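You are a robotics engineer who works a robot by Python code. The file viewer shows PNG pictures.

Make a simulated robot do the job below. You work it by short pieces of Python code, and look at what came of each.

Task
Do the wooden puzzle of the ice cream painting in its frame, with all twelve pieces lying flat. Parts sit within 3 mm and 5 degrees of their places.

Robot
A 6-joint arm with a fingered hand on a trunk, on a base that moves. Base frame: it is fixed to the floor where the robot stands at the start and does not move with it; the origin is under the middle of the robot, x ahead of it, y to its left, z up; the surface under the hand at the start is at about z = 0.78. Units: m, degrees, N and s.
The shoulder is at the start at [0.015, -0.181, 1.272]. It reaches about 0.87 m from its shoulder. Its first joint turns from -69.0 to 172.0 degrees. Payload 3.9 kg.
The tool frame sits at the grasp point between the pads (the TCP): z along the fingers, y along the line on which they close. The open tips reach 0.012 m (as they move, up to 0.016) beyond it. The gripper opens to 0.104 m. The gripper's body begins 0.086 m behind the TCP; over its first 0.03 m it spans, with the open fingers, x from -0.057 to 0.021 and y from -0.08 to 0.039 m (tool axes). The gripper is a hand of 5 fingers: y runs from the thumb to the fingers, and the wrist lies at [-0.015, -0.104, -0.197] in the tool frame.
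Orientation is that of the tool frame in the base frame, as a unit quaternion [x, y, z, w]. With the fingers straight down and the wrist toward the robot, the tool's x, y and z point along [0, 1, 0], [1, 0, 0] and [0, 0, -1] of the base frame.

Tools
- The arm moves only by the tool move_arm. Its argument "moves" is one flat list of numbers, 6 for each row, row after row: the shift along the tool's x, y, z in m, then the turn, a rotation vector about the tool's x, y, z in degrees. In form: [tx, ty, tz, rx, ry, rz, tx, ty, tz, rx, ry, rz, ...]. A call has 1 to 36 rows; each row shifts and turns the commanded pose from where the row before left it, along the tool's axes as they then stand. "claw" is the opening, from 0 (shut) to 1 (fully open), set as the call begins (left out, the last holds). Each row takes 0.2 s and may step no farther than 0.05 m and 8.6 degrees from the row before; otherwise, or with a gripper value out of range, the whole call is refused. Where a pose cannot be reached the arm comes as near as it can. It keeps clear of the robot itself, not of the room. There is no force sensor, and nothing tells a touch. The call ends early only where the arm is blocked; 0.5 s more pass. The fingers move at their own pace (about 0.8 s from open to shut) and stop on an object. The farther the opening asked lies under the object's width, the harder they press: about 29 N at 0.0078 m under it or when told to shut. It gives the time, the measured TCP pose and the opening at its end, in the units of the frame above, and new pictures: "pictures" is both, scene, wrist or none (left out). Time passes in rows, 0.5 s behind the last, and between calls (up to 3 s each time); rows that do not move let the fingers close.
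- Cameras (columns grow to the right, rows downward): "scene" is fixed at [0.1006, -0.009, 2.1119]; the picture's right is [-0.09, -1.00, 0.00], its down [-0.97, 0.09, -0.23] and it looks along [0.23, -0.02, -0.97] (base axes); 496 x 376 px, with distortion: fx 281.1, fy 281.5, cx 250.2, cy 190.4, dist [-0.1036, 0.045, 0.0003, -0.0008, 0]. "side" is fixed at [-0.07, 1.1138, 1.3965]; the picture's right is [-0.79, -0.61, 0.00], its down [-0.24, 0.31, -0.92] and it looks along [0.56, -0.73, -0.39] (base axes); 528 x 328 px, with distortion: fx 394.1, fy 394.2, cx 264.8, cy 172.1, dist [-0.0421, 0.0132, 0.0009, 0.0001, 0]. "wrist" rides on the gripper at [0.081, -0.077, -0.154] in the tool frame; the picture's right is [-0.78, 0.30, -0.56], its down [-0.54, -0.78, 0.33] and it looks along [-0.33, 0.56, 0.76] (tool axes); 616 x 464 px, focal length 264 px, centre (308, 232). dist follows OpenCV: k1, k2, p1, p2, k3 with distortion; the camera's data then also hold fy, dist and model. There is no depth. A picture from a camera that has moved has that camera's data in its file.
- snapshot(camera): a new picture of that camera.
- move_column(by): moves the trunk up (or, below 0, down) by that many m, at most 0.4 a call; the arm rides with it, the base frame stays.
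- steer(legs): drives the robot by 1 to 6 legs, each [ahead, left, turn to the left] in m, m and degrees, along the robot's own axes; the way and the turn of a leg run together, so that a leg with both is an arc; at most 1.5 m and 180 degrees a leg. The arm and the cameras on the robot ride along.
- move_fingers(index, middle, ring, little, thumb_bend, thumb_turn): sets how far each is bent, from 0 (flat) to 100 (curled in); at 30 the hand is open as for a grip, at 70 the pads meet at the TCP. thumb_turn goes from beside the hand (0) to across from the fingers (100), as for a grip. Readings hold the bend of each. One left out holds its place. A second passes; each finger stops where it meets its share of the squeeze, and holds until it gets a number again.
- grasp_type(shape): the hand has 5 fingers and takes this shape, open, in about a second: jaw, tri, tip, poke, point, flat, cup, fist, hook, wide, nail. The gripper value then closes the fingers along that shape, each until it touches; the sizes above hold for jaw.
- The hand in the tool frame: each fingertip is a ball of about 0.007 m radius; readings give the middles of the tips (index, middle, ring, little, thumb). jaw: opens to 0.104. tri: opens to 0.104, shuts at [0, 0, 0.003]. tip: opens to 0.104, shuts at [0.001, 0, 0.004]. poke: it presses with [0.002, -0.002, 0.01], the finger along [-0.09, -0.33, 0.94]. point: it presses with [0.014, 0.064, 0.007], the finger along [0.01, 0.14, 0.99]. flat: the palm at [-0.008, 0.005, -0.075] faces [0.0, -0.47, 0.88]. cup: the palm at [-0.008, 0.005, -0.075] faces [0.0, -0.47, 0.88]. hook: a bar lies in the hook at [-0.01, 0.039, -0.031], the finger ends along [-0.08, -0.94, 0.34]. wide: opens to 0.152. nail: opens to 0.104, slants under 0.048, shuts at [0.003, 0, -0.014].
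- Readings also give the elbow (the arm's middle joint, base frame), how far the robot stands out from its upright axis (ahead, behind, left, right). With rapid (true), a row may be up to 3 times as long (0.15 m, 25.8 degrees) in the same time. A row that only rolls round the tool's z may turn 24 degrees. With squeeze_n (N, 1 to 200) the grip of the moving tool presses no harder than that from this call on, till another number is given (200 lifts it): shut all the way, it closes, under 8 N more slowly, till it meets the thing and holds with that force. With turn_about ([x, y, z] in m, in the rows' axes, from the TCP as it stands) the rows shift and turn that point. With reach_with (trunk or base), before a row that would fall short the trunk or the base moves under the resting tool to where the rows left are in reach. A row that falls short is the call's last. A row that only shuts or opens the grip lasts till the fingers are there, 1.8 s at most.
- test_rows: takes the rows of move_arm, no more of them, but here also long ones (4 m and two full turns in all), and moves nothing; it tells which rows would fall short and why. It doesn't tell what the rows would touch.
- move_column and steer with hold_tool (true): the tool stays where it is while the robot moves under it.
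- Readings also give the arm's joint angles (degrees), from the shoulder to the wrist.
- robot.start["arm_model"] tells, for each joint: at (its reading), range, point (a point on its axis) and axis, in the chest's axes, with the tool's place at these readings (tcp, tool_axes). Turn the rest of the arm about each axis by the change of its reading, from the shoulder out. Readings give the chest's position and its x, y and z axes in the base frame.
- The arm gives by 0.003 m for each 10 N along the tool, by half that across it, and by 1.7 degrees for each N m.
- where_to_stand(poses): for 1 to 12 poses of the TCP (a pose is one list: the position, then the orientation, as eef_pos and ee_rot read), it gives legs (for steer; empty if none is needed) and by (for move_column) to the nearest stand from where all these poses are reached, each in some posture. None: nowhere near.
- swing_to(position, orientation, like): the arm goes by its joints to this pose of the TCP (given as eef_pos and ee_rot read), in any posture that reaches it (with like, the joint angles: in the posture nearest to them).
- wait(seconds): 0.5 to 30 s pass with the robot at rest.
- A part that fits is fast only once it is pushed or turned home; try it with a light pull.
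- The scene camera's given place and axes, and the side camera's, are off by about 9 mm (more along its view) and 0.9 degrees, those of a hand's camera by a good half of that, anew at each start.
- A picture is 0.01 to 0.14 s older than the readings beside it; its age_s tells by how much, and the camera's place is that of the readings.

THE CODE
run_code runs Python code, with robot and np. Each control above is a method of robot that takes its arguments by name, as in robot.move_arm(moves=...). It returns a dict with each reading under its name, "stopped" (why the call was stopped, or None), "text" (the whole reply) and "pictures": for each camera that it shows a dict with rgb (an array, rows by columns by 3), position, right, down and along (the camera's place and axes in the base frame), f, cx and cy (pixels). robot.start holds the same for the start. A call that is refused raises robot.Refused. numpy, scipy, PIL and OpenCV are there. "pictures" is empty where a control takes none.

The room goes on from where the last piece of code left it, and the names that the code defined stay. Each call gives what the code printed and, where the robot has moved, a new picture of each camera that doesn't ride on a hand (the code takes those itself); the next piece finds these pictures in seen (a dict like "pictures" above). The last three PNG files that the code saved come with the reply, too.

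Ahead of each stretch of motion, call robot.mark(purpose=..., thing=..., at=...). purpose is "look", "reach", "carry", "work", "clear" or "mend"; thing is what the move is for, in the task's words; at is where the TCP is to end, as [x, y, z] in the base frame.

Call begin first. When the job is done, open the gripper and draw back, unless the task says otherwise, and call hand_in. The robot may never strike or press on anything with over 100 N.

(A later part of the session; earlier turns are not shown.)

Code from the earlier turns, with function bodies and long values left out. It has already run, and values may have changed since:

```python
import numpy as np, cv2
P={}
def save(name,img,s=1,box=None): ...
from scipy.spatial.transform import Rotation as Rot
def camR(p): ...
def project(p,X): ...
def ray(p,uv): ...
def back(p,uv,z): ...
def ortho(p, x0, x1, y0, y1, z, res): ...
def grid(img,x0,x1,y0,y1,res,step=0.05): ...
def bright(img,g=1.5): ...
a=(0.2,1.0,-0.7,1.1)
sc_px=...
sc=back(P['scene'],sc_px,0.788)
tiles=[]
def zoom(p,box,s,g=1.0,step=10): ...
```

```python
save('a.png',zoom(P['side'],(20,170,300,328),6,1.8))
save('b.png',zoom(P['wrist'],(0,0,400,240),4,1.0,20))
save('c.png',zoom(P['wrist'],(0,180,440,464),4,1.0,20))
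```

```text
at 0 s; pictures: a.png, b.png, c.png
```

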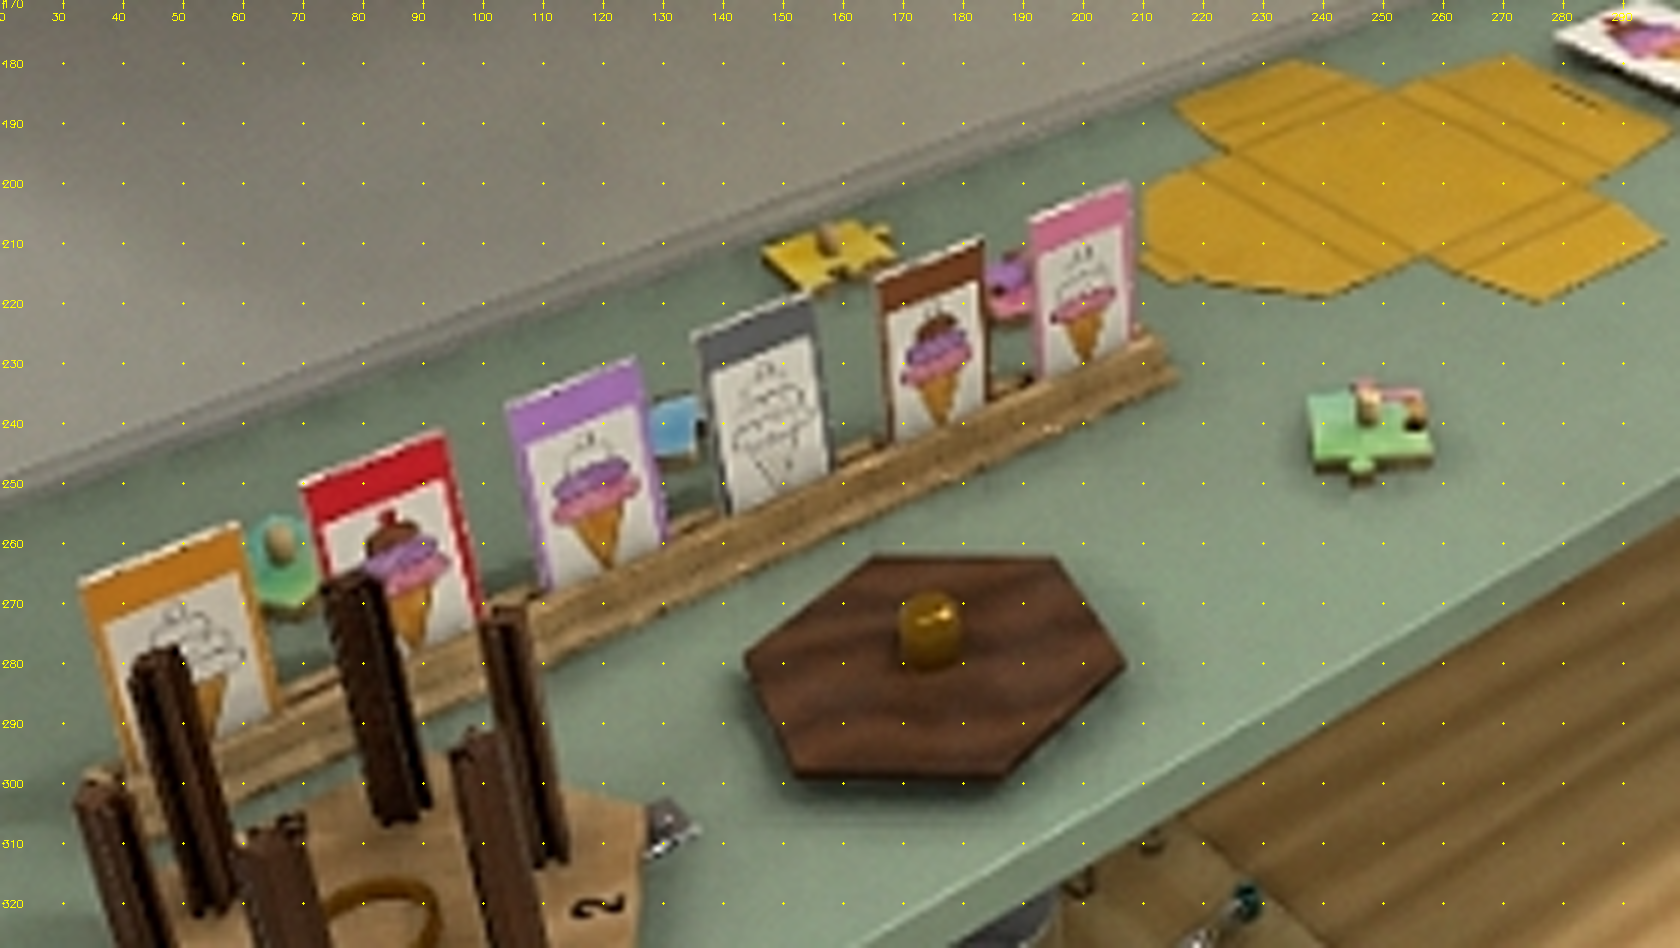

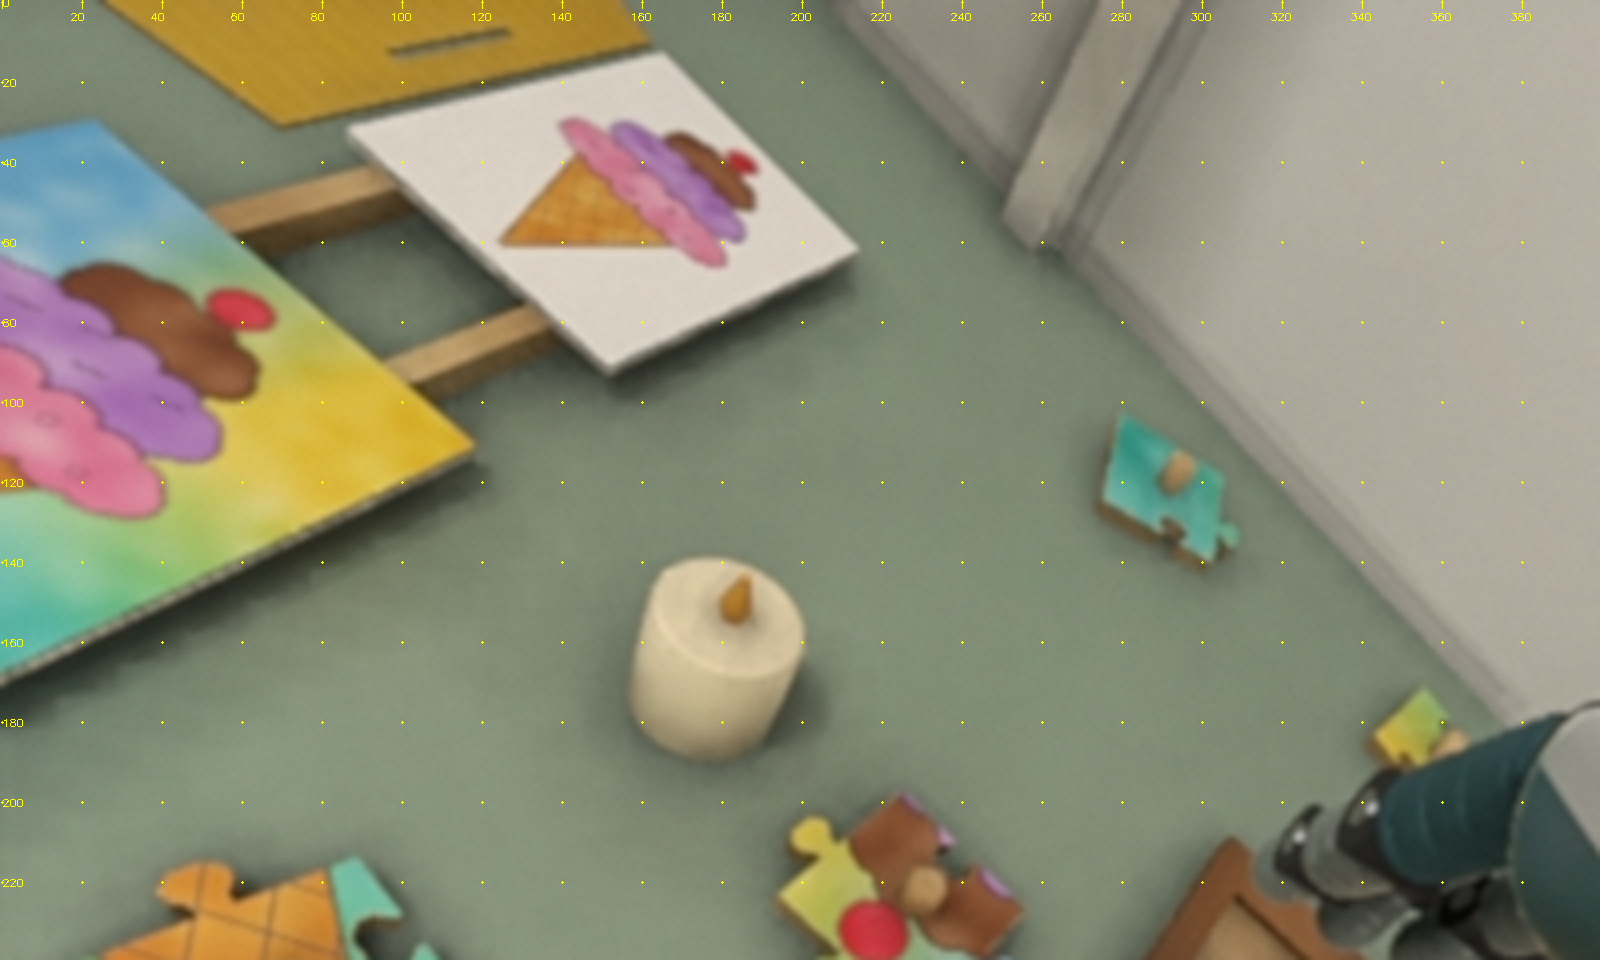

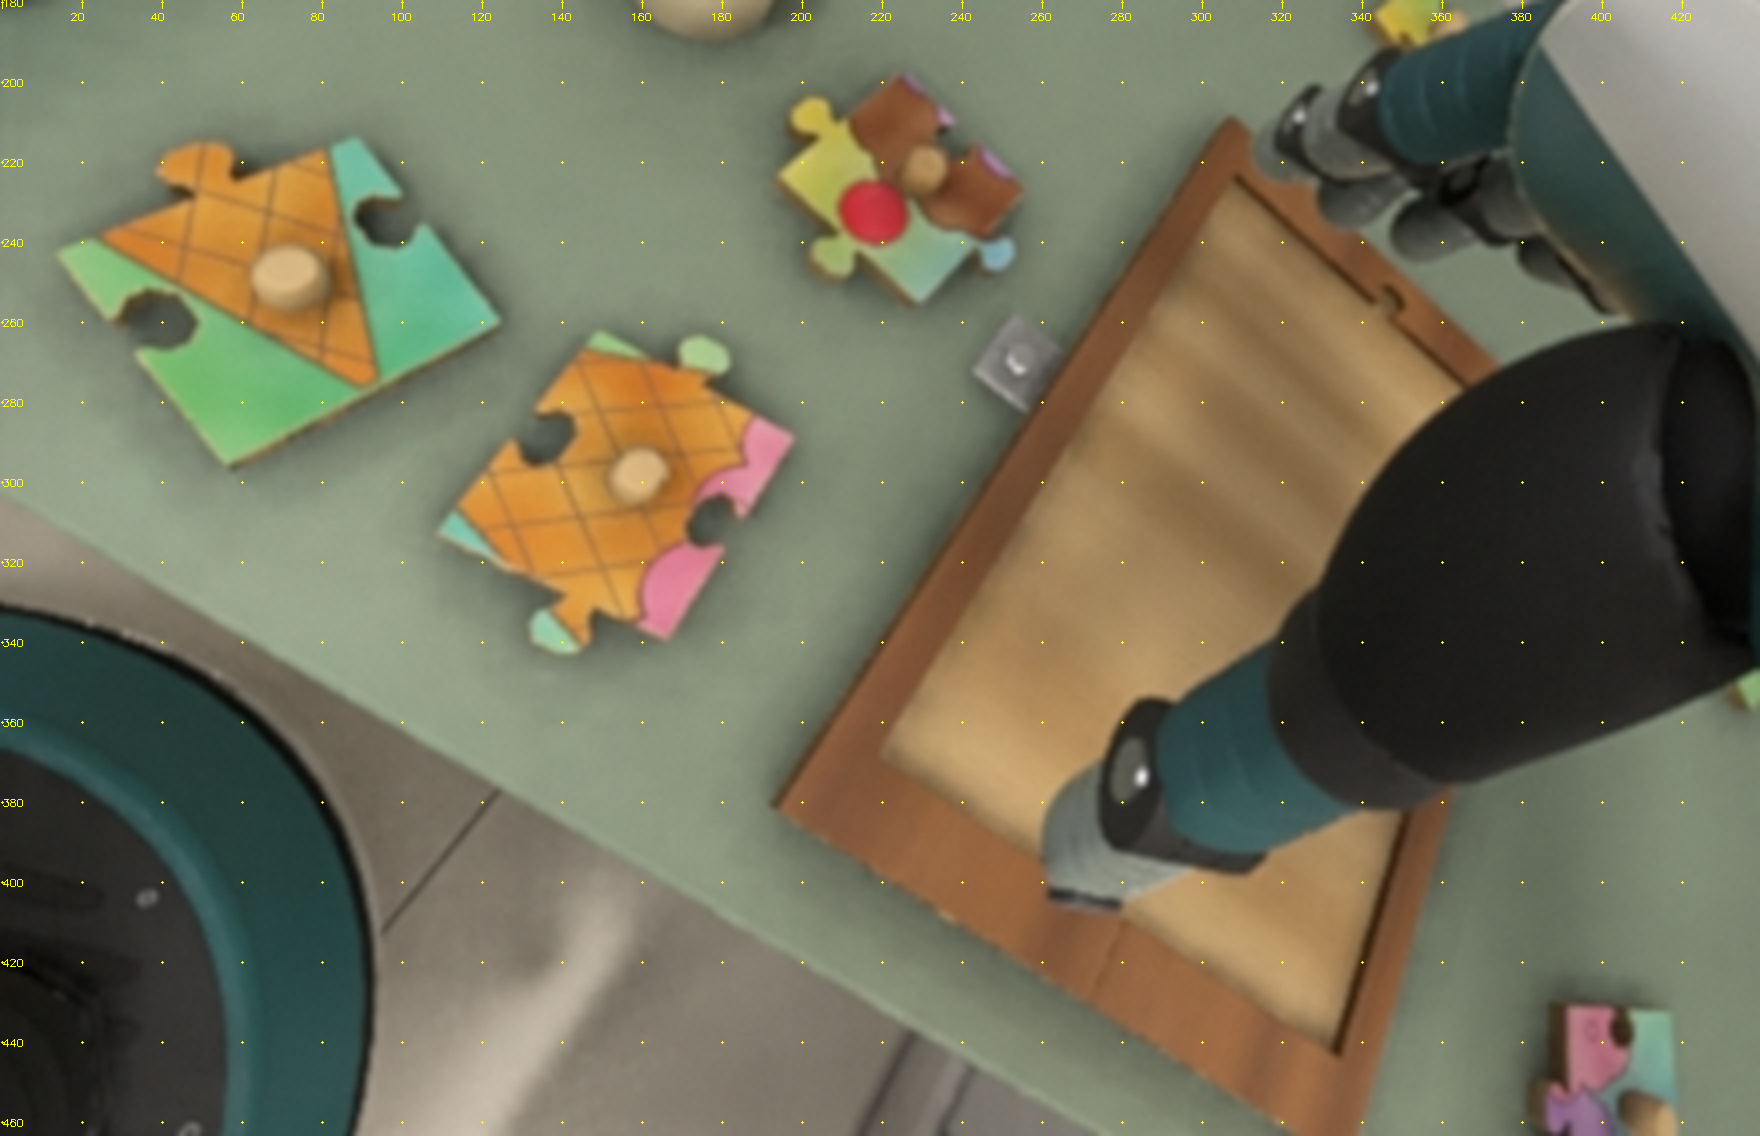

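```python
from scipy.optimize import least_squares
def Z(x0,y0,s): return lambda X,Y:(x0+X/s-0.5,y0+Y/s-0.5)
A=Z(200,70,8);B=Z(260,70,8);C=Z(30,70,8);D=Z(20,170,6);W1=Z(0,0,4);W2=Z(0,180,4)
obs={
'wTL':dict(scene=A(258,510),side=B(150,848),wrist=W1(663,52)),
'wTR':dict(scene=A(394,514),side=B(270,797),wrist=W1(858,249)),
'wBL':dict(scene=A(245,686),side=B(340,930),wrist=W1(347,129)),
'wBR':dict(scene=A(384,694),side=B(460,875),wrist=W1(610,369)),
'pTL':dict(scene=A(213,761),side=B(409,977),wrist=W1(95,119)),
'pTR':dict(scene=A(384,767),side=B(553,904),wrist=W1(475,444)),
'pBL':dict(scene=A(193,998),side=B(688,1103)),
'pBR':dict(scene=A(367,1006),side=B(834,1021)),
'fTL':dict(scene=A(761,660),side=B(704,733),wrist=W1(1232,838)),
'fTR':dict(scene=A(1060,680),side=B(910,645)),
'fBL':dict(scene=A(749,1062),side=B(1152,882),wrist=W2(778,806)),
'fo1':dict(scene=A(222,697),side=B(312,972),wrist=W1(281,128)),
'fo2':dict(scene=A(238,490),side=B(93,872)),
'fo3':dict(scene=C(1256,815),side=D(1538,303)),
'fo4':dict(scene=C(1408,822),side=D(1668,238)),
'shT':dict(scene=A(432,402),side=B(466,152)),
'shB':dict(scene=A(430,413),side=B(466,187)),
'cand':dict(scene=A(515,770),side=B(686,770),wrist=W1(745,575)),
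'lA':dict(scene=C(692,737),side=D(873,556)),'lB':dict(scene=C(765,826),side=D(1058,557)),'lC':dict(scene=C(729,926),side=D(1127,662)),
'lD':dict(scene=C(608,958),side=D(1003,775)),'lE':dict(scene=C(536,866),side=D(795,774)),'lF':dict(scene=C(577,768),side=D(744,657)),
'pinkL':dict(scene=C(828,606),side=D(1029,218)),'pinkR':dict(scene=C(918,608),side=D(1130,181)),
'redL':dict(scene=C(343,568),side=D(299,484)),'redR':dict(scene=C(428,570),side=D(444,430)),'orL':dict(scene=C(226,578),side=D(79,581)),
'idx':dict(side=B(928,533),wrist=W2(1285,152)),'thb':dict(side=B(1186,582),wrist=W2(1085,855)),
'cam':dict(scene=A(680,992)),
'post':dict(side=B(135,758),wrist=W1(1035,250)),
'corner':dict(scene=A(1368,425),side=B(820,510)),
}
names=list(obs); cams=['scene','side','wrist']
def adj(p,v):
    q=dict(p); Rm=Rot.from_rotvec(v[3:]).as_matrix()
    q['position']=p['position']+v[:3]
    for k in ['right','down','along']: q[k]=Rm@p[k]
    return q
def tri(ps,uvs):
    Aa=np.zeros((3,3));b=np.zeros(3)
    for p,uv in zip(ps,uvs):
        d=ray(p,uv)[0];d/=np.linalg.norm(d);M=np.eye(3)-np.outer(d,d);Aa+=M;b+=M@p['position']
    return np.linalg.solve(Aa+1e-9*np.eye(3),b)
s0=robot.start; R0=Rot.from_quat(s0['ee_rot']).as_matrix(); t0=np.array(s0['eef_pos'])
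known={'idx':t0+R0@np.array(s0['fingertips'][0]),'thb':t0+R0@np.array(s0['fingertips'][4]),'cam':P['wrist']['position']}
X0=np.array([known[n] if n in known else tri([P[c] for c in obs[n]],list(obs[n].values())) for n in names])
def res(v):
    cs={c:adj(P[c],v[i*6:i*6+6]) for i,c in enumerate(cams)}; X=v[18:].reshape(-1,3); r=[]
    for n,x in zip(names,X):
        for c,uv in obs[n].items():
            sg=0.5 if n not in known else (3 if c=='wrist' else 1.2)
            r+=list((project(cs[c],x)-uv)/sg)
        if n in known: r+=list((x-known[n])/0.002)
        if n.startswith('fo') or n in('post','corner'): r.append((x[2]-0.781)/0.004)
    for i,k in enumerate([1,1,0.55]):
        r+=list(v[i*6:i*6+3]/(0.007*k))+list(v[i*6+3:i*6+6]/(np.radians(0.7)*k))
    return np.array(r)
sol=least_squares(res,np.r_[np.zeros(18),X0.ravel()],loss='soft_l1')
for i,c in enumerate(cams): print(c,(sol.x[i*6:i*6+3]*1000).round(1),np.degrees(sol.x[i*6+3:i*6+6]).round(2))
XX=dict(zip(names,sol.x[18:].reshape(-1,3)))
PC={c:adj(P[c],sol.x[i*6:i*6+6]) for i,c in enumerate(cams)}
for n in names: print(n,XX[n].round(3),[ (project(PC[c],XX[n])-uv).round(1).tolist() for c,uv in obs[n].items()])
scadj=sol.x[:6].copy(); sdadj=sol.x[6:12].copy()
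print(back(PC['scene'],sc_px,0.788).round(3))
print('table',back(PC['scene'],[A(1392,1138),A(1368,425),A(440,362),C(125,970),A(0,1062)],0.78).round(3))
print('shelf',back(PC['scene'],[C(0,343),C(800,365),A(0,398)],XX['shB'][2]).round(3))
```

```text
scene [ 2.  -2.   7.8] [ 0.12  1.15 -0.46]
side [-3.5 -1.9 -6.2] [-0.02  0.61  0.09]
wrist [  8.9  -2.7 -10.9] [-0.27 -0.58 -0.17]
wTL [0.695 0.021 0.799] [[0.3, -0.0], [-0.2, -0.3], [-0.1, 0.1]]
wTR [ 0.682 -0.061  0.799] [[-0.3, 0.3], [0.0, 0.2], [0.2, -0.0]]
wBL [0.579 0.04  0.798] [[0.1, -0.0], [-0.2, -0.3], [-0.1, 0.1]]
wBR [ 0.565 -0.043  0.798] [[-0.4, -0.0], [0.2, 0.0], [0.0, 0.0]]
pTL [0.531 0.063 0.799] [[0.2, 0.2], [-0.6, -0.4], [-0.1, 0.1]]
pTR [ 0.515 -0.038  0.799] [[-0.3, 0.6], [0.2, 0.2], [0.1, -0.1]]
pBL [0.385 0.088 0.797] [[0.0, 0.1], [-0.1, -0.0]]
pBR [ 0.37  -0.015  0.797] [[0.0, 0.0], [-0.0, -0.0]]
fTL [ 0.564 -0.284  0.793] [[0.4, 0.2], [-0.2, -0.1], [-0.1, -0.0]]
fTR [ 0.532 -0.468  0.795] [[0.1, 0.3], [-0.2, -0.1]]
fBL [ 0.315 -0.242  0.795] [[0.4, -0.3], [0.2, 0.0], [-0.1, -0.0]]
fo1 [0.579 0.058 0.783] [[-0.4, 0.0], [0.2, 0.2], [0.1, -0.0]]
fo2 [0.717 0.034 0.783] [[0.1, -0.0], [-0.0, 0.1]]
fo3 [0.526 0.265 0.781] [[-0.2, -0.5], [0.2, 0.1]]
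fo4 [0.51  0.17  0.783] [[-0.0, -0.3], [0.1, 0.2]]
shT [ 0.602 -0.074  1.117] [[-0.2, -0.4], [0.4, 0.2]]
shB [ 0.602 -0.074  1.102] [[-0.0, -0.1], [0.1, 0.0]]
cand [ 0.494 -0.116  0.845] [[0.0, -0.3], [-0.1, -0.3], [-0.1, 0.1]]
lA [0.61  0.62  0.793] [[-0.1, -0.1], [0.1, 0.0]]
lB [0.549 0.573 0.793] [[-0.3, -0.6], [0.2, 0.1]]
lC [0.485 0.597 0.787] [[0.0, 0.0], [-0.0, -0.0]]
lD [0.472 0.674 0.79 ] [[-0.0, -0.0], [0.0, 0.0]]
lE [0.534 0.72  0.789] [[0.3, 0.5], [-0.2, -0.1]]
lF [0.597 0.694 0.794] [[-0.1, -0.1], [0.0, 0.0]]
pinkL [0.646 0.492 0.886] [[0.1, 0.2], [-0.1, -0.1]]
pinkR [0.637 0.437 0.885] [[0.2, 0.4], [-0.2, -0.1]]
redL [0.709 0.798 0.883] [[0.0, 0.1], [-0.0, -0.0]]
redR [0.701 0.744 0.882] [[0.1, 0.1], [-0.1, -0.0]]
orL [0.714 0.876 0.882] [[-0.3, -0.3], [0.1, 0.1]]
idx [ 0.44  -0.24   0.935] [[0.1, 0.4], [-0.1, 1.0]]
thb [ 0.322 -0.246  0.936] [[0.1, 0.4], [0.6, -1.1]]
cam [ 0.305 -0.165  1.092] [[1.0, -0.9]]
post [ 0.787 -0.098  0.779] [[0.2, 0.4], [0.1, -0.2]]
corner [ 0.694 -0.712  0.779] [[-0.0, 0.1], [-0.1, -0.2]]
[[ 0.804  0.766  0.788]
 [ 0.771  0.616  0.788]
 [ 0.83   0.463  0.788]
 [ 0.727  0.412  0.788]
 [ 0.513  0.411  0.788]
 [ 0.698 -0.2    0.788]
 [ 0.676 -0.366  0.788]
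 [ 0.499 -0.605  0.788]
 [ 0.468 -0.196  0.788]
 [ 0.37  -0.098  0.788]
 [ 0.361 -0.178  0.788]
 [ 0.316 -0.544  0.788]]
table [[ 0.227 -0.631  0.78 ]
 [ 0.695 -0.711  0.78 ]
 [ 0.795 -0.105  0.78 ]
 [ 0.5    0.999  0.78 ]
 [ 0.362  0.21   0.78 ]]
shelf [[0.751 0.849 1.102]
 [0.684 0.419 1.102]
 [0.632 0.137 1.102]]
at 0 s; pictures: none, as the robot has not moved
```

```python
AM=robot.start['arm_model']
q_at=np.array(AM['at']); JP=np.array(AM['point']); JA=np.array(AM['axis']); RNG=np.array(AM['range'])
JA=np.array([a/np.linalg.norm(a) if np.linalg.norm(a)>0 else a for a in JA])
Rt0=Rot.from_matrix(np.array(AM['tool_axes']).T).as_matrix(); pt0=np.array(AM['tcp'])
ACT=[0,1,3,4,5,6]
def rotm(a,t):
    K=np.array([[0,-a[2],a[1]],[a[2],0,-a[0]],[-a[1],a[0],0]]); return np.eye(3)+np.sin(t)*K+(1-np.cos(t))*K@K
def fk(q,full=False):
    R=np.eye(3);t=np.zeros(3);pts=[];axs=[];Ts=[]
    for i in range(7):
        pts.append(R@JP[i]+t);axs.append(R@JA[i])
        if i!=2:
            Ri=rotm(JA[i],np.radians(q[i]-q_at[i])); t=R@(JP[i]-Ri@JP[i])+t; R=R@Ri
        Ts.append((R,t))
    if full: return R@pt0+t,R@Rt0,np.array(pts),np.array(axs),Ts
    return R@pt0+t,R@Rt0
def ik(p,Rg,q0,it=60,lim=True):
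    q=np.array(q0,float)
    for k in range(it):
        pp,RR,pts,axs,_=fk(q,True)
        e=np.r_[p-pp,0.2*Rot.from_matrix(Rg@RR.T).as_rotvec()]
        if np.linalg.norm(e)<2e-5: break
        J=np.array([np.r_[np.cross(axs[i],pp-pts[i]),0.2*axs[i]] for i in ACT]).T
        dq=np.degrees(np.linalg.solve(J.T@J+1e-5*np.eye(6),J.T@e)); m=np.abs(dq).max()
        if m>20: dq*=20/m
        q[ACT]+=dq
        if lim: q=np.clip(q,RNG[:,0],RNG[:,1])
    return q,np.linalg.norm(e)
PHI=np.radians(-9.6)
def uv2b(u,v,z=0): return np.array([u*np.cos(PHI)-v*np.sin(PHI),u*np.sin(PHI)+v*np.cos(PHI),z])
def b2uv(p):
    p=np.asarray(p); return np.stack([p[...,0]*np.cos(PHI)+p[...,1]*np.sin(PHI),-p[...,0]*np.sin(PHI)+p[...,1]*np.cos(PHI),p[...,2]],-1)
Rdown=np.array([[0,1,0],[1,0,0],[0,0,-1.]]).T
def Rz(d): return rotm(np.array([0,0,1.]),np.radians(d))
def Ryaw(d): return Rz(d)@Rdown
CH0=(np.array(s0['chest position']),Rot.from_matrix(np.array(s0['chest axes']).T).as_matrix())
def ikw(p,Rg,q0,ch=CH0,**k): return ik(ch[1].T@(p-ch[0]),ch[1].T@Rg,q0,**k)
def wrapd(a): return (a+180)%360-180
# distances between the wrist axes
def ldist(i,j): n=np.cross(JA[i],JA[j]); return abs((JP[j]-JP[i])@n)/np.linalg.norm(n)
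print(ldist(0,1),ldist(3,4),ldist(4,5),ldist(5,6),ldist(4,6))
print('in tool', [(Rt0.T@(JP[i]-pt0)).round(3) for i in (5,6)], (Rt0.T@JA[6]).round(3))
def sweep(p,ch=CH0,yaws=range(-180,180,15)):
    for y in yaws:
        q,e=ikw(p,Ryaw(y),q_at,ch,lim=False); q=wrapd(q)
        if q[5]<0: q[4]+=180;q[6]+=180;q[5]*=-1; q=wrapd(q)
        pts=fk(q,True)[2]@ch[1].T+ch[0]
        print(y,q.round(0),'err %.3f'%e,'elbow',b2uv(pts[3]).round(2),'wrist',b2uv(pts[5]).round(2))
sweep(uv2b(0.477,-0.28,0.81))
print(robot.start['text'])
save('a.png',zoom(P['scene'],(190,150,496,376),5,1.6))
```

```text
2.3009696237990546e-05 0.029819185133459897 4.080468348127761e-05 4.7492821131336085e-07 0.061732091470817756
in tool [array([-0.015, -0.105, -0.197]), array([-0.015, -0.071, -0.153])] [-0.     0.602  0.799]
-180 [  38.   24.    0.   50. -172.  125.  -18.] err 0.000 elbow [ 0.27 -0.27  1.05] wrist [ 0.58 -0.25  1.01]
-165 [ 35.  22.   0.  59. 179. 127. -33.] err 0.000 elbow [ 0.26 -0.26  1.03] wrist [ 0.57 -0.22  1.01]
-150 [ 31.  20.   0.  68. 171. 126. -48.] err 0.000 elbow [ 0.24 -0.26  1.02] wrist [ 0.55 -0.2   1.01]
-135 [ 26.  19.   0.  77. 164. 124. -63.] err 0.000 elbow [ 0.22 -0.26  1.  ] wrist [ 0.53 -0.19  1.01]
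-120 [ 21.  19.   0.  85. 161. 119. -77.] err 0.000 elbow [ 0.2  -0.26  0.99] wrist [ 0.5  -0.18  1.01]
-105 [ 17.  20.   0.  92. 161. 113. -88.] err 0.000 elbow [ 0.17 -0.27  0.98] wrist [ 0.47 -0.17  1.01]
-90 [ 12.  22.   0.  98. 164. 106. -99.] err 0.000 elbow [ 0.15 -0.28  0.98] wrist [ 0.44 -0.18  1.01]
-75 [   8.   26.    0.  102.  170.   98. -108.] err 0.000 elbow [ 0.13 -0.31  0.98] wrist [ 0.42 -0.19  1.01]
-60 [   4.   30.    0.  104.  178.   89. -117.] err 0.000 elbow [ 0.11 -0.33  0.99] wrist [ 0.4  -0.21  1.01]
-45 [   0.   36.    0.  105. -173.   79. -126.] err 0.000 elbow [ 0.1  -0.36  1.  ] wrist [ 0.38 -0.23  1.01]
-30 [  -3.   41.    0.  103. -162.   68. -138.] err 0.000 elbow [ 0.09 -0.39  1.02] wrist [ 0.37 -0.26  1.01]
-15 [  -5.   46.    0.  100. -150.   57. -154.] err 0.000 elbow [ 0.09 -0.41  1.04] wrist [ 0.37 -0.29  1.01]
0 [  -5.   48.    0.   94. -135.   50. -176.] err 0.000 elbow [ 0.09 -0.42  1.05] wrist [ 0.38 -0.31  1.01]
15 [  -4.   48.    0.   88. -118.   48.  157.] err 0.000 elbow [ 0.1  -0.42  1.05] wrist [ 0.39 -0.34  1.01]
30 [  -1.   46.    0.   81. -107.   54.  133.] err 0.000 elbow [ 0.11 -0.41  1.04] wrist [ 0.41 -0.36  1.01]
45 [   4.   44.    0.   74. -101.   64.  113.] err 0.000 elbow [ 0.13 -0.4   1.04] wrist [ 0.43 -0.37  1.01]
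60 [  11.   42.    0.   67. -101.   75.   97.] err 0.000 elbow [ 0.15 -0.38  1.03] wrist [ 0.45 -0.38  1.01]
75 [  17.   40.    0.   59. -105.   86.   82.] err 0.000 elbow [ 0.18 -0.37  1.03] wrist [ 0.48 -0.39  1.01]
90 [  24.   37.    0.   52. -112.   96.   68.] err 0.000 elbow [ 0.21 -0.35  1.04] wrist [ 0.51 -0.38  1.01]
105 [  30.   35.    0.   46. -121.  105.   53.] err 0.000 elbow [ 0.23 -0.33  1.05] wrist [ 0.53 -0.37  1.01]
120 [  36.   32.    0.   41. -131.  111.   38.] err 0.000 elbow [ 0.25 -0.32  1.06] wrist [ 0.56 -0.35  1.01]
135 [  39.   30.    0.   39. -142.  116.   24.] err 0.000 elbow [ 0.27 -0.3   1.06] wrist [ 0.57 -0.33  1.01]
150 [  41.   28.    0.   39. -153.  120.   10.] err 0.000 elbow [ 0.28 -0.29  1.07] wrist [ 0.58 -0.3   1.01]
165 [  40.   26.    0.   43. -163.  123.   -4.] err 0.000 elbow [ 0.28 -0.28  1.06] wrist [ 0.58 -0.27  1.01]
time: 0.0
eef_pos: [0.3815, -0.2458, 0.9381]
ee_rot: [0.707, 0.707, 0.0, 0.0]
gripper_width: 0.1038
shape: jaw
bend: [30.0, 30.0, 30.0, 30.0, 30.0, 97.0]
fingertips: [[0.006, 0.0583, 0.0033], [-0.0112, 0.059, 0.0041], [-0.028, 0.0592, 0.0002], [-0.0432, 0.0566, -0.0182], [0.0002, -0.0586, 0.0022]]
joint angles: [-0.3, 50.1, 0.0, 127.5, -142.4, 79.3, -151.7]
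elbow: [0.0388, -0.4352, 1.0629]
trunk travel left (down, up): [-0.375, 0.082]
robot x, y, heading: [0.0003, 0.0001, -0.1]
stands out: [0.458, 0.284, 0.284, 0.519]
chest position: [-0.0246, -0.0029, 1.2714]
chest axes: [[0.9998, 0.0001, -0.0193], [0.0, 1.0, 0.0032], [0.0193, -0.0032, 0.9998]]
at 0 s; pictures: a.png
```

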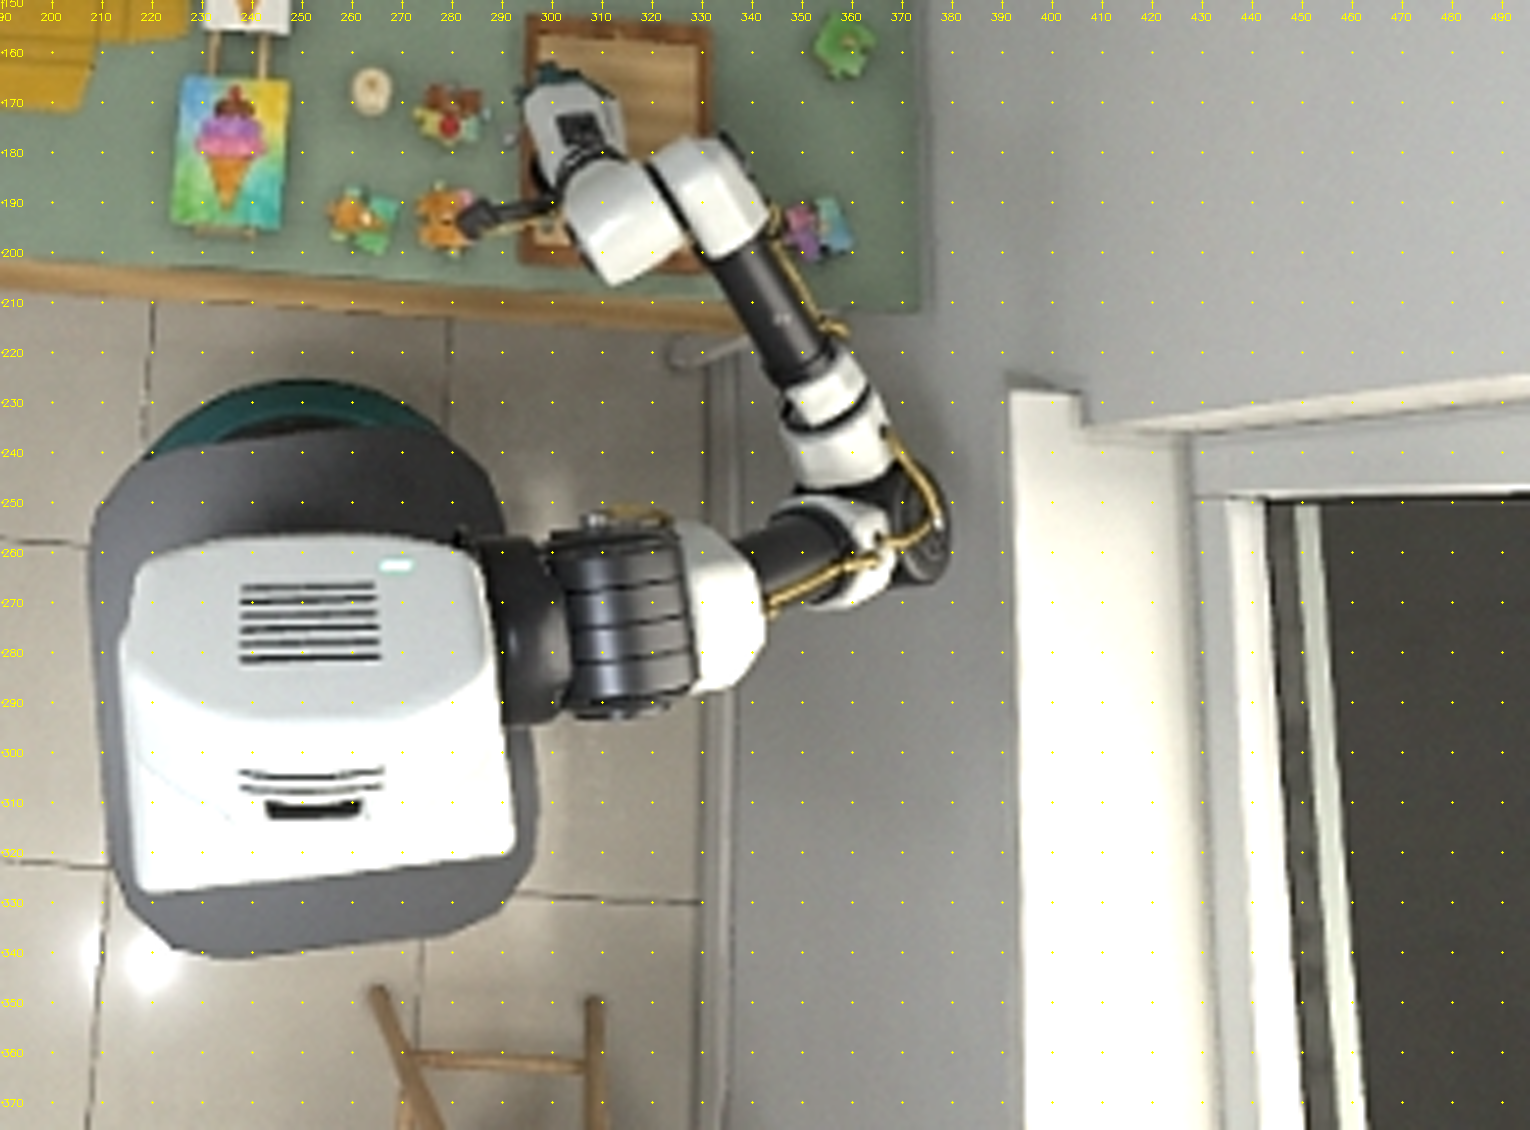

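```python
QF=np.array([0,40,0,100,40,-55,10.])
def sweep(p,ch=CH0,yaws=range(-150,181,15),tilt=0):
    for y in yaws:
        Rg=Ryaw(y)@rotm(np.array([1.,0,0]),np.radians(tilt))
        q0=QF.copy(); q0[6]=10-y*1.0
        q,e=ikw(p,Rg,q0,ch,lim=False); q=wrapd(q)
        pts=fk(q,True)[2]@ch[1].T+ch[0]
        ok=np.all((q>=RNG[:,0]-1e-6)&(q<=RNG[:,1]+1e-6)) and e<1e-3
        print(y,q.round(0),'ok ' if ok else 'BAD','elbow',b2uv(pts[3]).round(2),'wrist',b2uv(pts[5]).round(2))
for nm,p in [('frame',(0.477,-0.28)),('30',(0.593,-0.513)),('12',(0.728,-0.248)),('21',(0.386,-0.115)),('10',(0.402,-0.484))]:
    print(nm); sweep(uv2b(*p,0.81))
```

```text
.  66. -76. -79.] BAD elbow [ 0.27 -0.36  1.12] wrist [ 0.51 -0.54  1.01]
45 [ 47.  40.   0.  30.  65. -91. -92.] BAD elbow [ 0.28 -0.35  1.12] wrist [ 0.52 -0.53  1.02]
60 [  49.   39.    0.   30.   59. -106. -108.] BAD elbow [ 0.29 -0.34  1.12] wrist [ 0.54 -0.52  1.03]
75 [  50.   36.    0.   31.   49. -118. -127.] BAD elbow [ 0.3  -0.33  1.12] wrist [ 0.55 -0.5   1.04]
90 [  50.   34.    0.   31.   38. -125. -146.] BAD elbow [ 0.3  -0.32  1.11] wrist [ 0.56 -0.48  1.05]
105 [  51.   32.    0.   32.   29. -128. -162.] BAD elbow [ 0.3  -0.31  1.11] wrist [ 0.57 -0.46  1.05]
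120 [  50.   30.    0.   33.   23. -128. -174.] BAD elbow [ 0.3  -0.3   1.11] wrist [ 0.57 -0.45  1.05]
135 [  50.   30.    0.   34.   21. -118. -178.] BAD elbow [ 0.3 -0.3  1.1] wrist [ 0.58 -0.45  1.06]
150 [  70.   26.    0.   -4.    2. -104.  159.] BAD elbow [ 0.35 -0.27  1.19] wrist [ 0.59 -0.42  1.05]
165 [  68.   25.    0.   -1.   -3. -103.  150.] BAD elbow [ 0.35 -0.26  1.18] wrist [ 0.59 -0.41  1.05]
180 [ 66.  24.   0.   1.  -7. -99. 141.] BAD elbow [ 0.35 -0.26  1.17] wrist [ 0.6  -0.4   1.04]
12
-150 [  68.    4.    0.    4.  -15. -100.  146.] BAD elbow [ 0.36 -0.14  1.17] wrist [ 0.65 -0.17  1.06]
-135 [ 67.   3.   0.   3. -21. -93. 135.] BAD elbow [ 0.36 -0.14  1.17] wrist [ 0.64 -0.16  1.06]
-120 [ 67.   2.   0.   1. -27. -85. 123.] BAD elbow [ 0.36 -0.13  1.17] wrist [ 0.64 -0.15  1.05]
-105 [ 66.   2.   0.   1. -32. -76. 112.] BAD elbow [ 0.35 -0.13  1.16] wrist [ 0.64 -0.15  1.04]
-90 [ 65.   2.   0.   1. -35. -66. 101.] BAD elbow [ 0.35 -0.14  1.15] wrist [ 0.63 -0.15  1.03]
-75 [ 65.   3.   0.  -1. -37. -56.  90.] BAD elbow [ 0.35 -0.14  1.15] wrist [ 0.63 -0.16  1.02]
-60 [ 66.   5.   0.  -5. -37. -44.  78.] BAD elbow [ 0.36 -0.15  1.16] wrist [ 0.63 -0.18  1.02]
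-45 [ 67.   6.   0.  -9. -35. -33.  64.] BAD elbow [ 0.36 -0.16  1.17] wrist [ 0.62 -0.2   1.01]
-30 [ 60.   8.   0.   9. -18. -35.  36.] BAD elbow [ 0.34 -0.17  1.13] wrist [ 0.62 -0.23  1.01]
-15 [ 60.  10.   0.  12.   1. -34.   7.] ok  elbow [ 0.34 -0.18  1.13] wrist [ 0.62 -0.25  1.01]
0 [ 70.  13.   0.  -4.  21. -30. -25.] BAD elbow [ 0.36 -0.19  1.18] wrist [ 0.61 -0.28  1.01]
15 [ 56.  15.   0.  26.  30. -50. -38.] BAD elbow [ 0.33 -0.21  1.11] wrist [ 0.62 -0.3   1.02]
30 [ 57.  17.   0.  25.  38. -59. -56.] BAD elbow [ 0.34 -0.22  1.12] wrist [ 0.62 -0.31  1.02]
45 [ 58.  17.   0.  26.  43. -70. -71.] BAD elbow [ 0.34 -0.23  1.12] wrist [ 0.63 -0.31  1.03]
60 [ 59.  17.   0.  26.  44. -81. -86.] BAD elbow [ 0.34 -0.23  1.13] wrist [ 0.63 -0.31  1.04]
75 [  59.   17.    0.   27.   42.  -93. -100.] BAD elbow [ 0.34 -0.22  1.13] wrist [ 0.63 -0.31  1.05]
90 [  60.   16.    0.   28.   37. -103. -114.] BAD elbow [ 0.34 -0.22  1.13] wrist [ 0.64 -0.3   1.06]
105 [  59.   14.    0.   30.   31. -111. -128.] BAD elbow [ 0.34 -0.21  1.13] wrist [ 0.64 -0.28  1.06]
120 [  58.   13.    0.   32.   25. -117. -141.] BAD elbow [ 0.34 -0.2   1.12] wrist [ 0.64 -0.27  1.07]
135 [  76.   11.    0.   -4.   14. -100. -160.] BAD elbow [ 0.37 -0.18  1.21] wrist [ 0.64 -0.25  1.07]
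150 [  73.    9.    0.   -1.    8. -106. -172.] BAD elbow [ 0.37 -0.17  1.2 ] wrist [ 0.65 -0.24  1.07]
165 [  72.    8.    0.    2.    3. -107.  178.] BAD elbow [ 0.37 -0.17  1.19] wrist [ 0.65 -0.22  1.07]
180 [  70.    6.    0.    3.   -3. -107.  168.] BAD elbow [ 0.37 -0.16  1.18] wrist [ 0.65 -0.21  1.07]
21
-150 [  19.  -17.    0.   78.  -37. -129.  145.] BAD elbow [ 0.15 -0.06  0.98] wrist [ 0.46 -0.04  1.01]
-135 [  15.  -20.    0.   81.  -48. -121.  129.] BAD elbow [ 0.13 -0.04  0.98] wrist [ 0.43 -0.02  1.01]
-120 [  11.  -23.    0.   84.  -56. -113.  114.] ok  elbow [ 0.1  -0.03  0.98] wrist [ 0.41 -0.01  1.01]
-105 [   6.  -25.    0.   89.  -62. -103.  100.] BAD elbow [ 0.08 -0.03  0.98] wrist [ 0.38 -0.01  1.01]
-90 [  1. -27.   0.  94. -64. -92.  86.] BAD elbow [ 0.05 -0.02  0.98] wrist [ 0.35 -0.01  1.01]
-75 [ -4. -29.   0.  99. -64. -81.  72.] BAD elbow [ 0.02 -0.02  0.98] wrist [ 0.33 -0.03  1.01]
-60 [ -8. -29.   0. 104. -59. -72.  57.] BAD elbow [ 0.   -0.02  0.98] wrist [ 0.31 -0.04  1.01]
-45 [-11. -28.   0. 110. -50. -66.  40.] BAD elbow [-0.01 -0.03  0.98] wrist [ 0.29 -0.07  1.01]
-30 [-12. -26.   0. 114. -38. -64.  22.] BAD elbow [-0.02 -0.04  0.97] wrist [ 0.28 -0.09  1.01]
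-15 [-13. -21.   0. 119. -24. -66.   5.] ok  elbow [-0.02 -0.07  0.96] wrist [ 0.28 -0.12  1.01]
0 [-13. -14.   0. 122.  -9. -70.  -8.] ok  elbow [-0.02 -0.1   0.95] wrist [ 0.29 -0.15  1.01]
15 [-12.  -6.   0. 123.   5. -75. -18.] ok  elbow [-0.01 -0.15  0.94] wrist [ 0.3  -0.17  1.01]
30 [-11.   1.   0. 123.  19. -79. -28.] ok  elbow [ 0.01 -0.19  0.94] wrist [ 0.32 -0.19  1.01]
45 [ -8.   8.   0. 121.  31. -83. -37.] ok  elbow [ 0.03 -0.22  0.94] wrist [ 0.34 -0.21  1.01]
60 [ -4.  12.   0. 118.  42. -89. -48.] ok  elbow [ 0.06 -0.24  0.95] wrist [ 0.36 -0.22  1.01]
75 [  0.  13.   0. 114.  49. -96. -60.] ok  elbow [ 0.08 -0.25  0.95] wrist [ 0.39 -0.22  1.01]
90 [   5.   12.    0.  109.   52. -106.  -72.] ok  elbow [ 0.11 -0.24  0.95] wrist [ 0.42 -0.22  1.01]
105 [  10.   10.    0.  104.   51. -115.  -85.] BAD elbow [ 0.13 -0.22  0.95] wrist [ 0.44 -0.2   1.01]
120 [  14.    6.    0.   99.   46. -125.  -99.] BAD elbow [ 0.15 -0.19  0.96] wrist [ 0.46 -0.19  1.01]
135 [  18.    2.    0.   94.   37. -133. -116.] BAD elbow [ 0.17 -0.16  0.96] wrist [ 0.48 -0.16  1.01]
150 [  20.   -3.    0.   88.   24. -138. -135.] BAD elbow [ 0.18 -0.14  0.97] wrist [ 0.49 -0.14  1.01]
165 [  22.   -7.    0.   83.    8. -139. -156.] BAD elbow [ 0.18 -0.11  0.98] wrist [ 0.49 -0.11  1.01]
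180 [  22.  -11.    0.   80.   -9. -138. -177.] BAD elbow [ 0.18 -0.09  0.98] wrist [ 0.49 -0.08  1.01]
10
-150 [  15.   33.    0.   73.    7. -117.  135.] BAD elbow [ 0.17 -0.34  1.01] wrist [ 0.47 -0.41  1.01]
-135 [   9.   33.    0.   80.    3. -112.  124.] ok  elbow [ 0.14 -0.34  1.  ] wrist [ 0.45 -0.39  1.01]
-120 [   3.   35.    0.   87.    1. -106.  114.] ok  elbow [ 0.11 -0.35  1.  ] wrist [ 0.42 -0.38  1.01]
-105 [ -4.  37.   0.  93.   2. -98. 105.] ok  elbow [ 0.09 -0.37  1.01] wrist [ 0.4  -0.38  1.01]
-90 [-11.  42.   0.  98.   4. -89.  98.] ok  elbow [ 0.06 -0.4   1.02] wrist [ 0.37 -0.38  1.01]
-75 [-19.  48.   0. 102.   7. -77.  93.] ok  elbow [ 0.04 -0.43  1.05] wrist [ 0.34 -0.4   1.01]
-60 [-28.  56.   0. 104.  11. -63.  89.] ok  elbow [ 0.03 -0.46  1.1 ] wrist [ 0.32 -0.41  1.01]
-45 [-38.  66.   0. 103.  12. -46.  89.] ok  elbow [ 0.03 -0.48  1.15] wrist [ 0.31 -0.44  1.01]
-30 [-55.  83.   0.  97.  -3. -25. 110.] BAD elbow [ 0.08 -0.5   1.22] wrist [ 0.3  -0.46  1.01]
-15 [-55.  83.   0.  87. -27.  -6. 123.] BAD elbow [ 0.08 -0.5   1.23] wrist [ 0.3  -0.49  1.  ]
0 [-50.  79.   0.  83. -19.   7.  98.] BAD elbow [ 0.07 -0.5   1.21] wrist [ 0.3  -0.52  1.01]
15 [-45.  92.   0.  89. 143. -13. -63.] ok  elbow [ 0.13 -0.5   1.26] wrist [ 0.31 -0.54  1.01]
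30 [-30.  80.   0.  84. 124. -34. -66.] ok  elbow [ 0.09 -0.5   1.21] wrist [ 0.33 -0.56  1.01]
45 [-16.  71.   0.  77. 115. -54. -78.] ok  elbow [ 0.09 -0.48  1.16] wrist [ 0.35 -0.58  1.01]
60 [ -4.  64.   0.  69. 105. -73. -89.] ok  elbow [ 0.11 -0.47  1.13] wrist [ 0.38 -0.59  1.01]
75 [   8.   58.    0.   62.   95.  -89. -102.] ok  elbow [ 0.14 -0.44  1.1 ] wrist [ 0.41 -0.59  1.01]
90 [  19.   53.    0.   54.   82. -102. -116.] ok  elbow [ 0.18 -0.42  1.09] wrist [ 0.43 -0.58  1.01]
105 [  27.   48.    0.   47.   69. -111. -132.] ok  elbow [ 0.21 -0.4   1.09] wrist [ 0.46 -0.57  1.01]
120 [  33.   44.    0.   42.   55. -116. -148.] BAD elbow [ 0.23 -0.38  1.08] wrist [ 0.48 -0.55  1.01]
135 [  35.   40.    0.   41.   44. -119. -162.] BAD elbow [ 0.24 -0.36  1.08] wrist [ 0.5  -0.53  1.01]
150 [  33.   38.    0.   45.   34. -121. -175.] BAD elbow [ 0.24 -0.35  1.07] wrist [ 0.51 -0.51  1.01]
165 [  30.   36.    0.   51.   26. -122.  172.] BAD elbow [ 0.23 -0.34  1.05] wrist [ 0.51 -0.48  1.01]
180 [  25.   34.    0.   58.   19. -122.  159.] BAD elbow [ 0.21 -0.34  1.03] wrist [ 0.5  -0.45  1.01]
at 0 s; pictures: none, as the robot has not moved
```

```python
# spheres in chest frame at the start posture, tagged with the joint index they ride behind
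def seg(a,b,r,j,n=5): return [(a+(b-a)*t,r,j) for t in np.linspace(0,1,n)]
wc=JP[5].copy()
fa=JP[4]+JA[4]*((wc-JP[4])@JA[4])   # forearm axis meets wrist pitch axis
ax5=(fa-wc)/np.linalg.norm(fa-wc)
el=JP[3].copy(); elf=JP[4]+JA[4]*((el-JP[4])@JA[4])
print('fa-wc',np.linalg.norm(fa-wc),'elbow',el,elf,'forearm len',np.linalg.norm(fa-elf),'upper',np.linalg.norm(el-JP[1]))
T2C=lambda v:pt0+Rt0@np.array(v)
SP=[]
SP+=seg(JP[1],JP[1]+(el-JP[1])*0.25,0.07,1,2)+seg(JP[1]+(el-JP[1])*0.35,el,0.055,1,4)
SP+=seg(el-JA[3]*0.03,el+JA[3]*0.03,0.055,3,2)+seg(elf,elf+(fa-elf)*0.35,0.05,3,3)
SP+=seg(elf+(fa-elf)*0.45,fa,0.033,4,6)+seg(fa-ax5*0.0,fa+ax5*0.005,0.05,4,2)
SP+=seg(wc-ax5*0.012,wc+ax5*0.01,0.052,5,2)
SP+=[(T2C([-0.015,-0.065,-0.145]),0.04,6)]
for x in(-0.033,0.0):
    SP+=seg(T2C([x,-0.04,-0.125]),T2C([x,0.02,-0.08]),0.024,6,4)
SP+=seg(T2C([0.0,-0.045,-0.10]),T2C([0,-0.04,-0.06]),0.02,6,3)+seg(T2C([0,-0.035,-0.045]),T2C([0,-0.022,0.002]),0.011,6,4)
for x in(-0.028,-0.011,0.006): SP+=seg(T2C([x,0.04,-0.055]),T2C([x,0.024,0.002]),0.011,6,4)
SP+=[(T2C([0.085,-0.083,-0.162]),0.022,6)]+seg(T2C([0.06,-0.078,-0.158]),T2C([0.03,-0.07,-0.152]),0.012,6,2)
SPc=np.array([s[0] for s in SP]);SPr=np.array([s[1] for s in SP]);SPj=np.array([s[2] for s in SP])
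def spheres(q,ch):
    Ts=fk(q,True)[4]; out=np.zeros_like(SPc)
    for j in set(SPj): out[SPj==j]=SPc[SPj==j]@Ts[j][0].T+Ts[j][1]
    return out@ch[1].T+ch[0]
def overlay(p,S,box,s,g=1.6):
    im=zoom(p,box,s,g,1000)
    for c,r in zip(S,SPr):
        uv=project(p,c); d=(c-p['position'])@p['along']
        cv2.circle(im,(int((uv[0]-box[0]+.5)*s),int((uv[1]-box[1]+.5)*s)),int(r/d*p['f']*s),(255,0,0),1)
    return im
S=spheres(q_at,CH0)
save('a.png',overlay(PC['scene'],S,(260,150,420,310),6))
save('b.png',overlay(PC['side'],S,(360,55,500,155),8))
# window sill, stool
for z in(0.9,1.0,1.1,1.2): print(z,b2uv(back(PC['scene'],[(391.5,227.5),(405.5,228),(394,370)],z)).round(3).tolist())
print('stool',b2uv(back(PC['scene'],[(264.5,347),(308,349)],0.0)).round(3),b2uv(back(PC['scene'],[(264.5,347),(308,349)],0.45)).round(3))
print('trunk',back(PC['scene'],[(250,235),(208,255),(288,248),(214,327),(232,341),(292,328)],0.95).round(3))
print('base',back(PC['scene'],[(250,225)],0.3).round(3))
```

```text
fa-wc 0.06179753951773343 elbow [ 0.0688 -0.4317 -0.2101] [ 0.08686901 -0.44993809 -0.22526805] forearm len 0.3030601696500118 upper 0.3323072975425005
0.9 [[0.243, -0.612, 0.9], [0.245, -0.677, 0.9], [-0.34, -0.612, 0.9]]
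1.0 [[0.232, -0.562, 1.0], [0.233, -0.621, 1.0], [-0.303, -0.561, 1.0]]
1.1 [[0.22, -0.511, 1.1], [0.221, -0.565, 1.1], [-0.267, -0.511, 1.1]]
1.2 [[0.209, -0.46, 1.2], [0.21, -0.509, 1.2], [-0.231, -0.46, 1.2]]
stool [[-0.554 -0.138  0.   ]
 [-0.551 -0.447  0.   ]] [[-0.415 -0.108  0.45 ]
 [-0.412 -0.351  0.45 ]]
trunk [[ 0.171 -0.017  0.95 ]
 [ 0.107  0.162  0.95 ]
 [ 0.102 -0.167  0.95 ]
 [-0.174  0.16   0.95 ]
 [-0.233  0.095  0.95 ]
 [-0.21  -0.145  0.95 ]]
base [[ 0.273 -0.027  0.3  ]]
at 0 s; pictures: a.png, b.png
```

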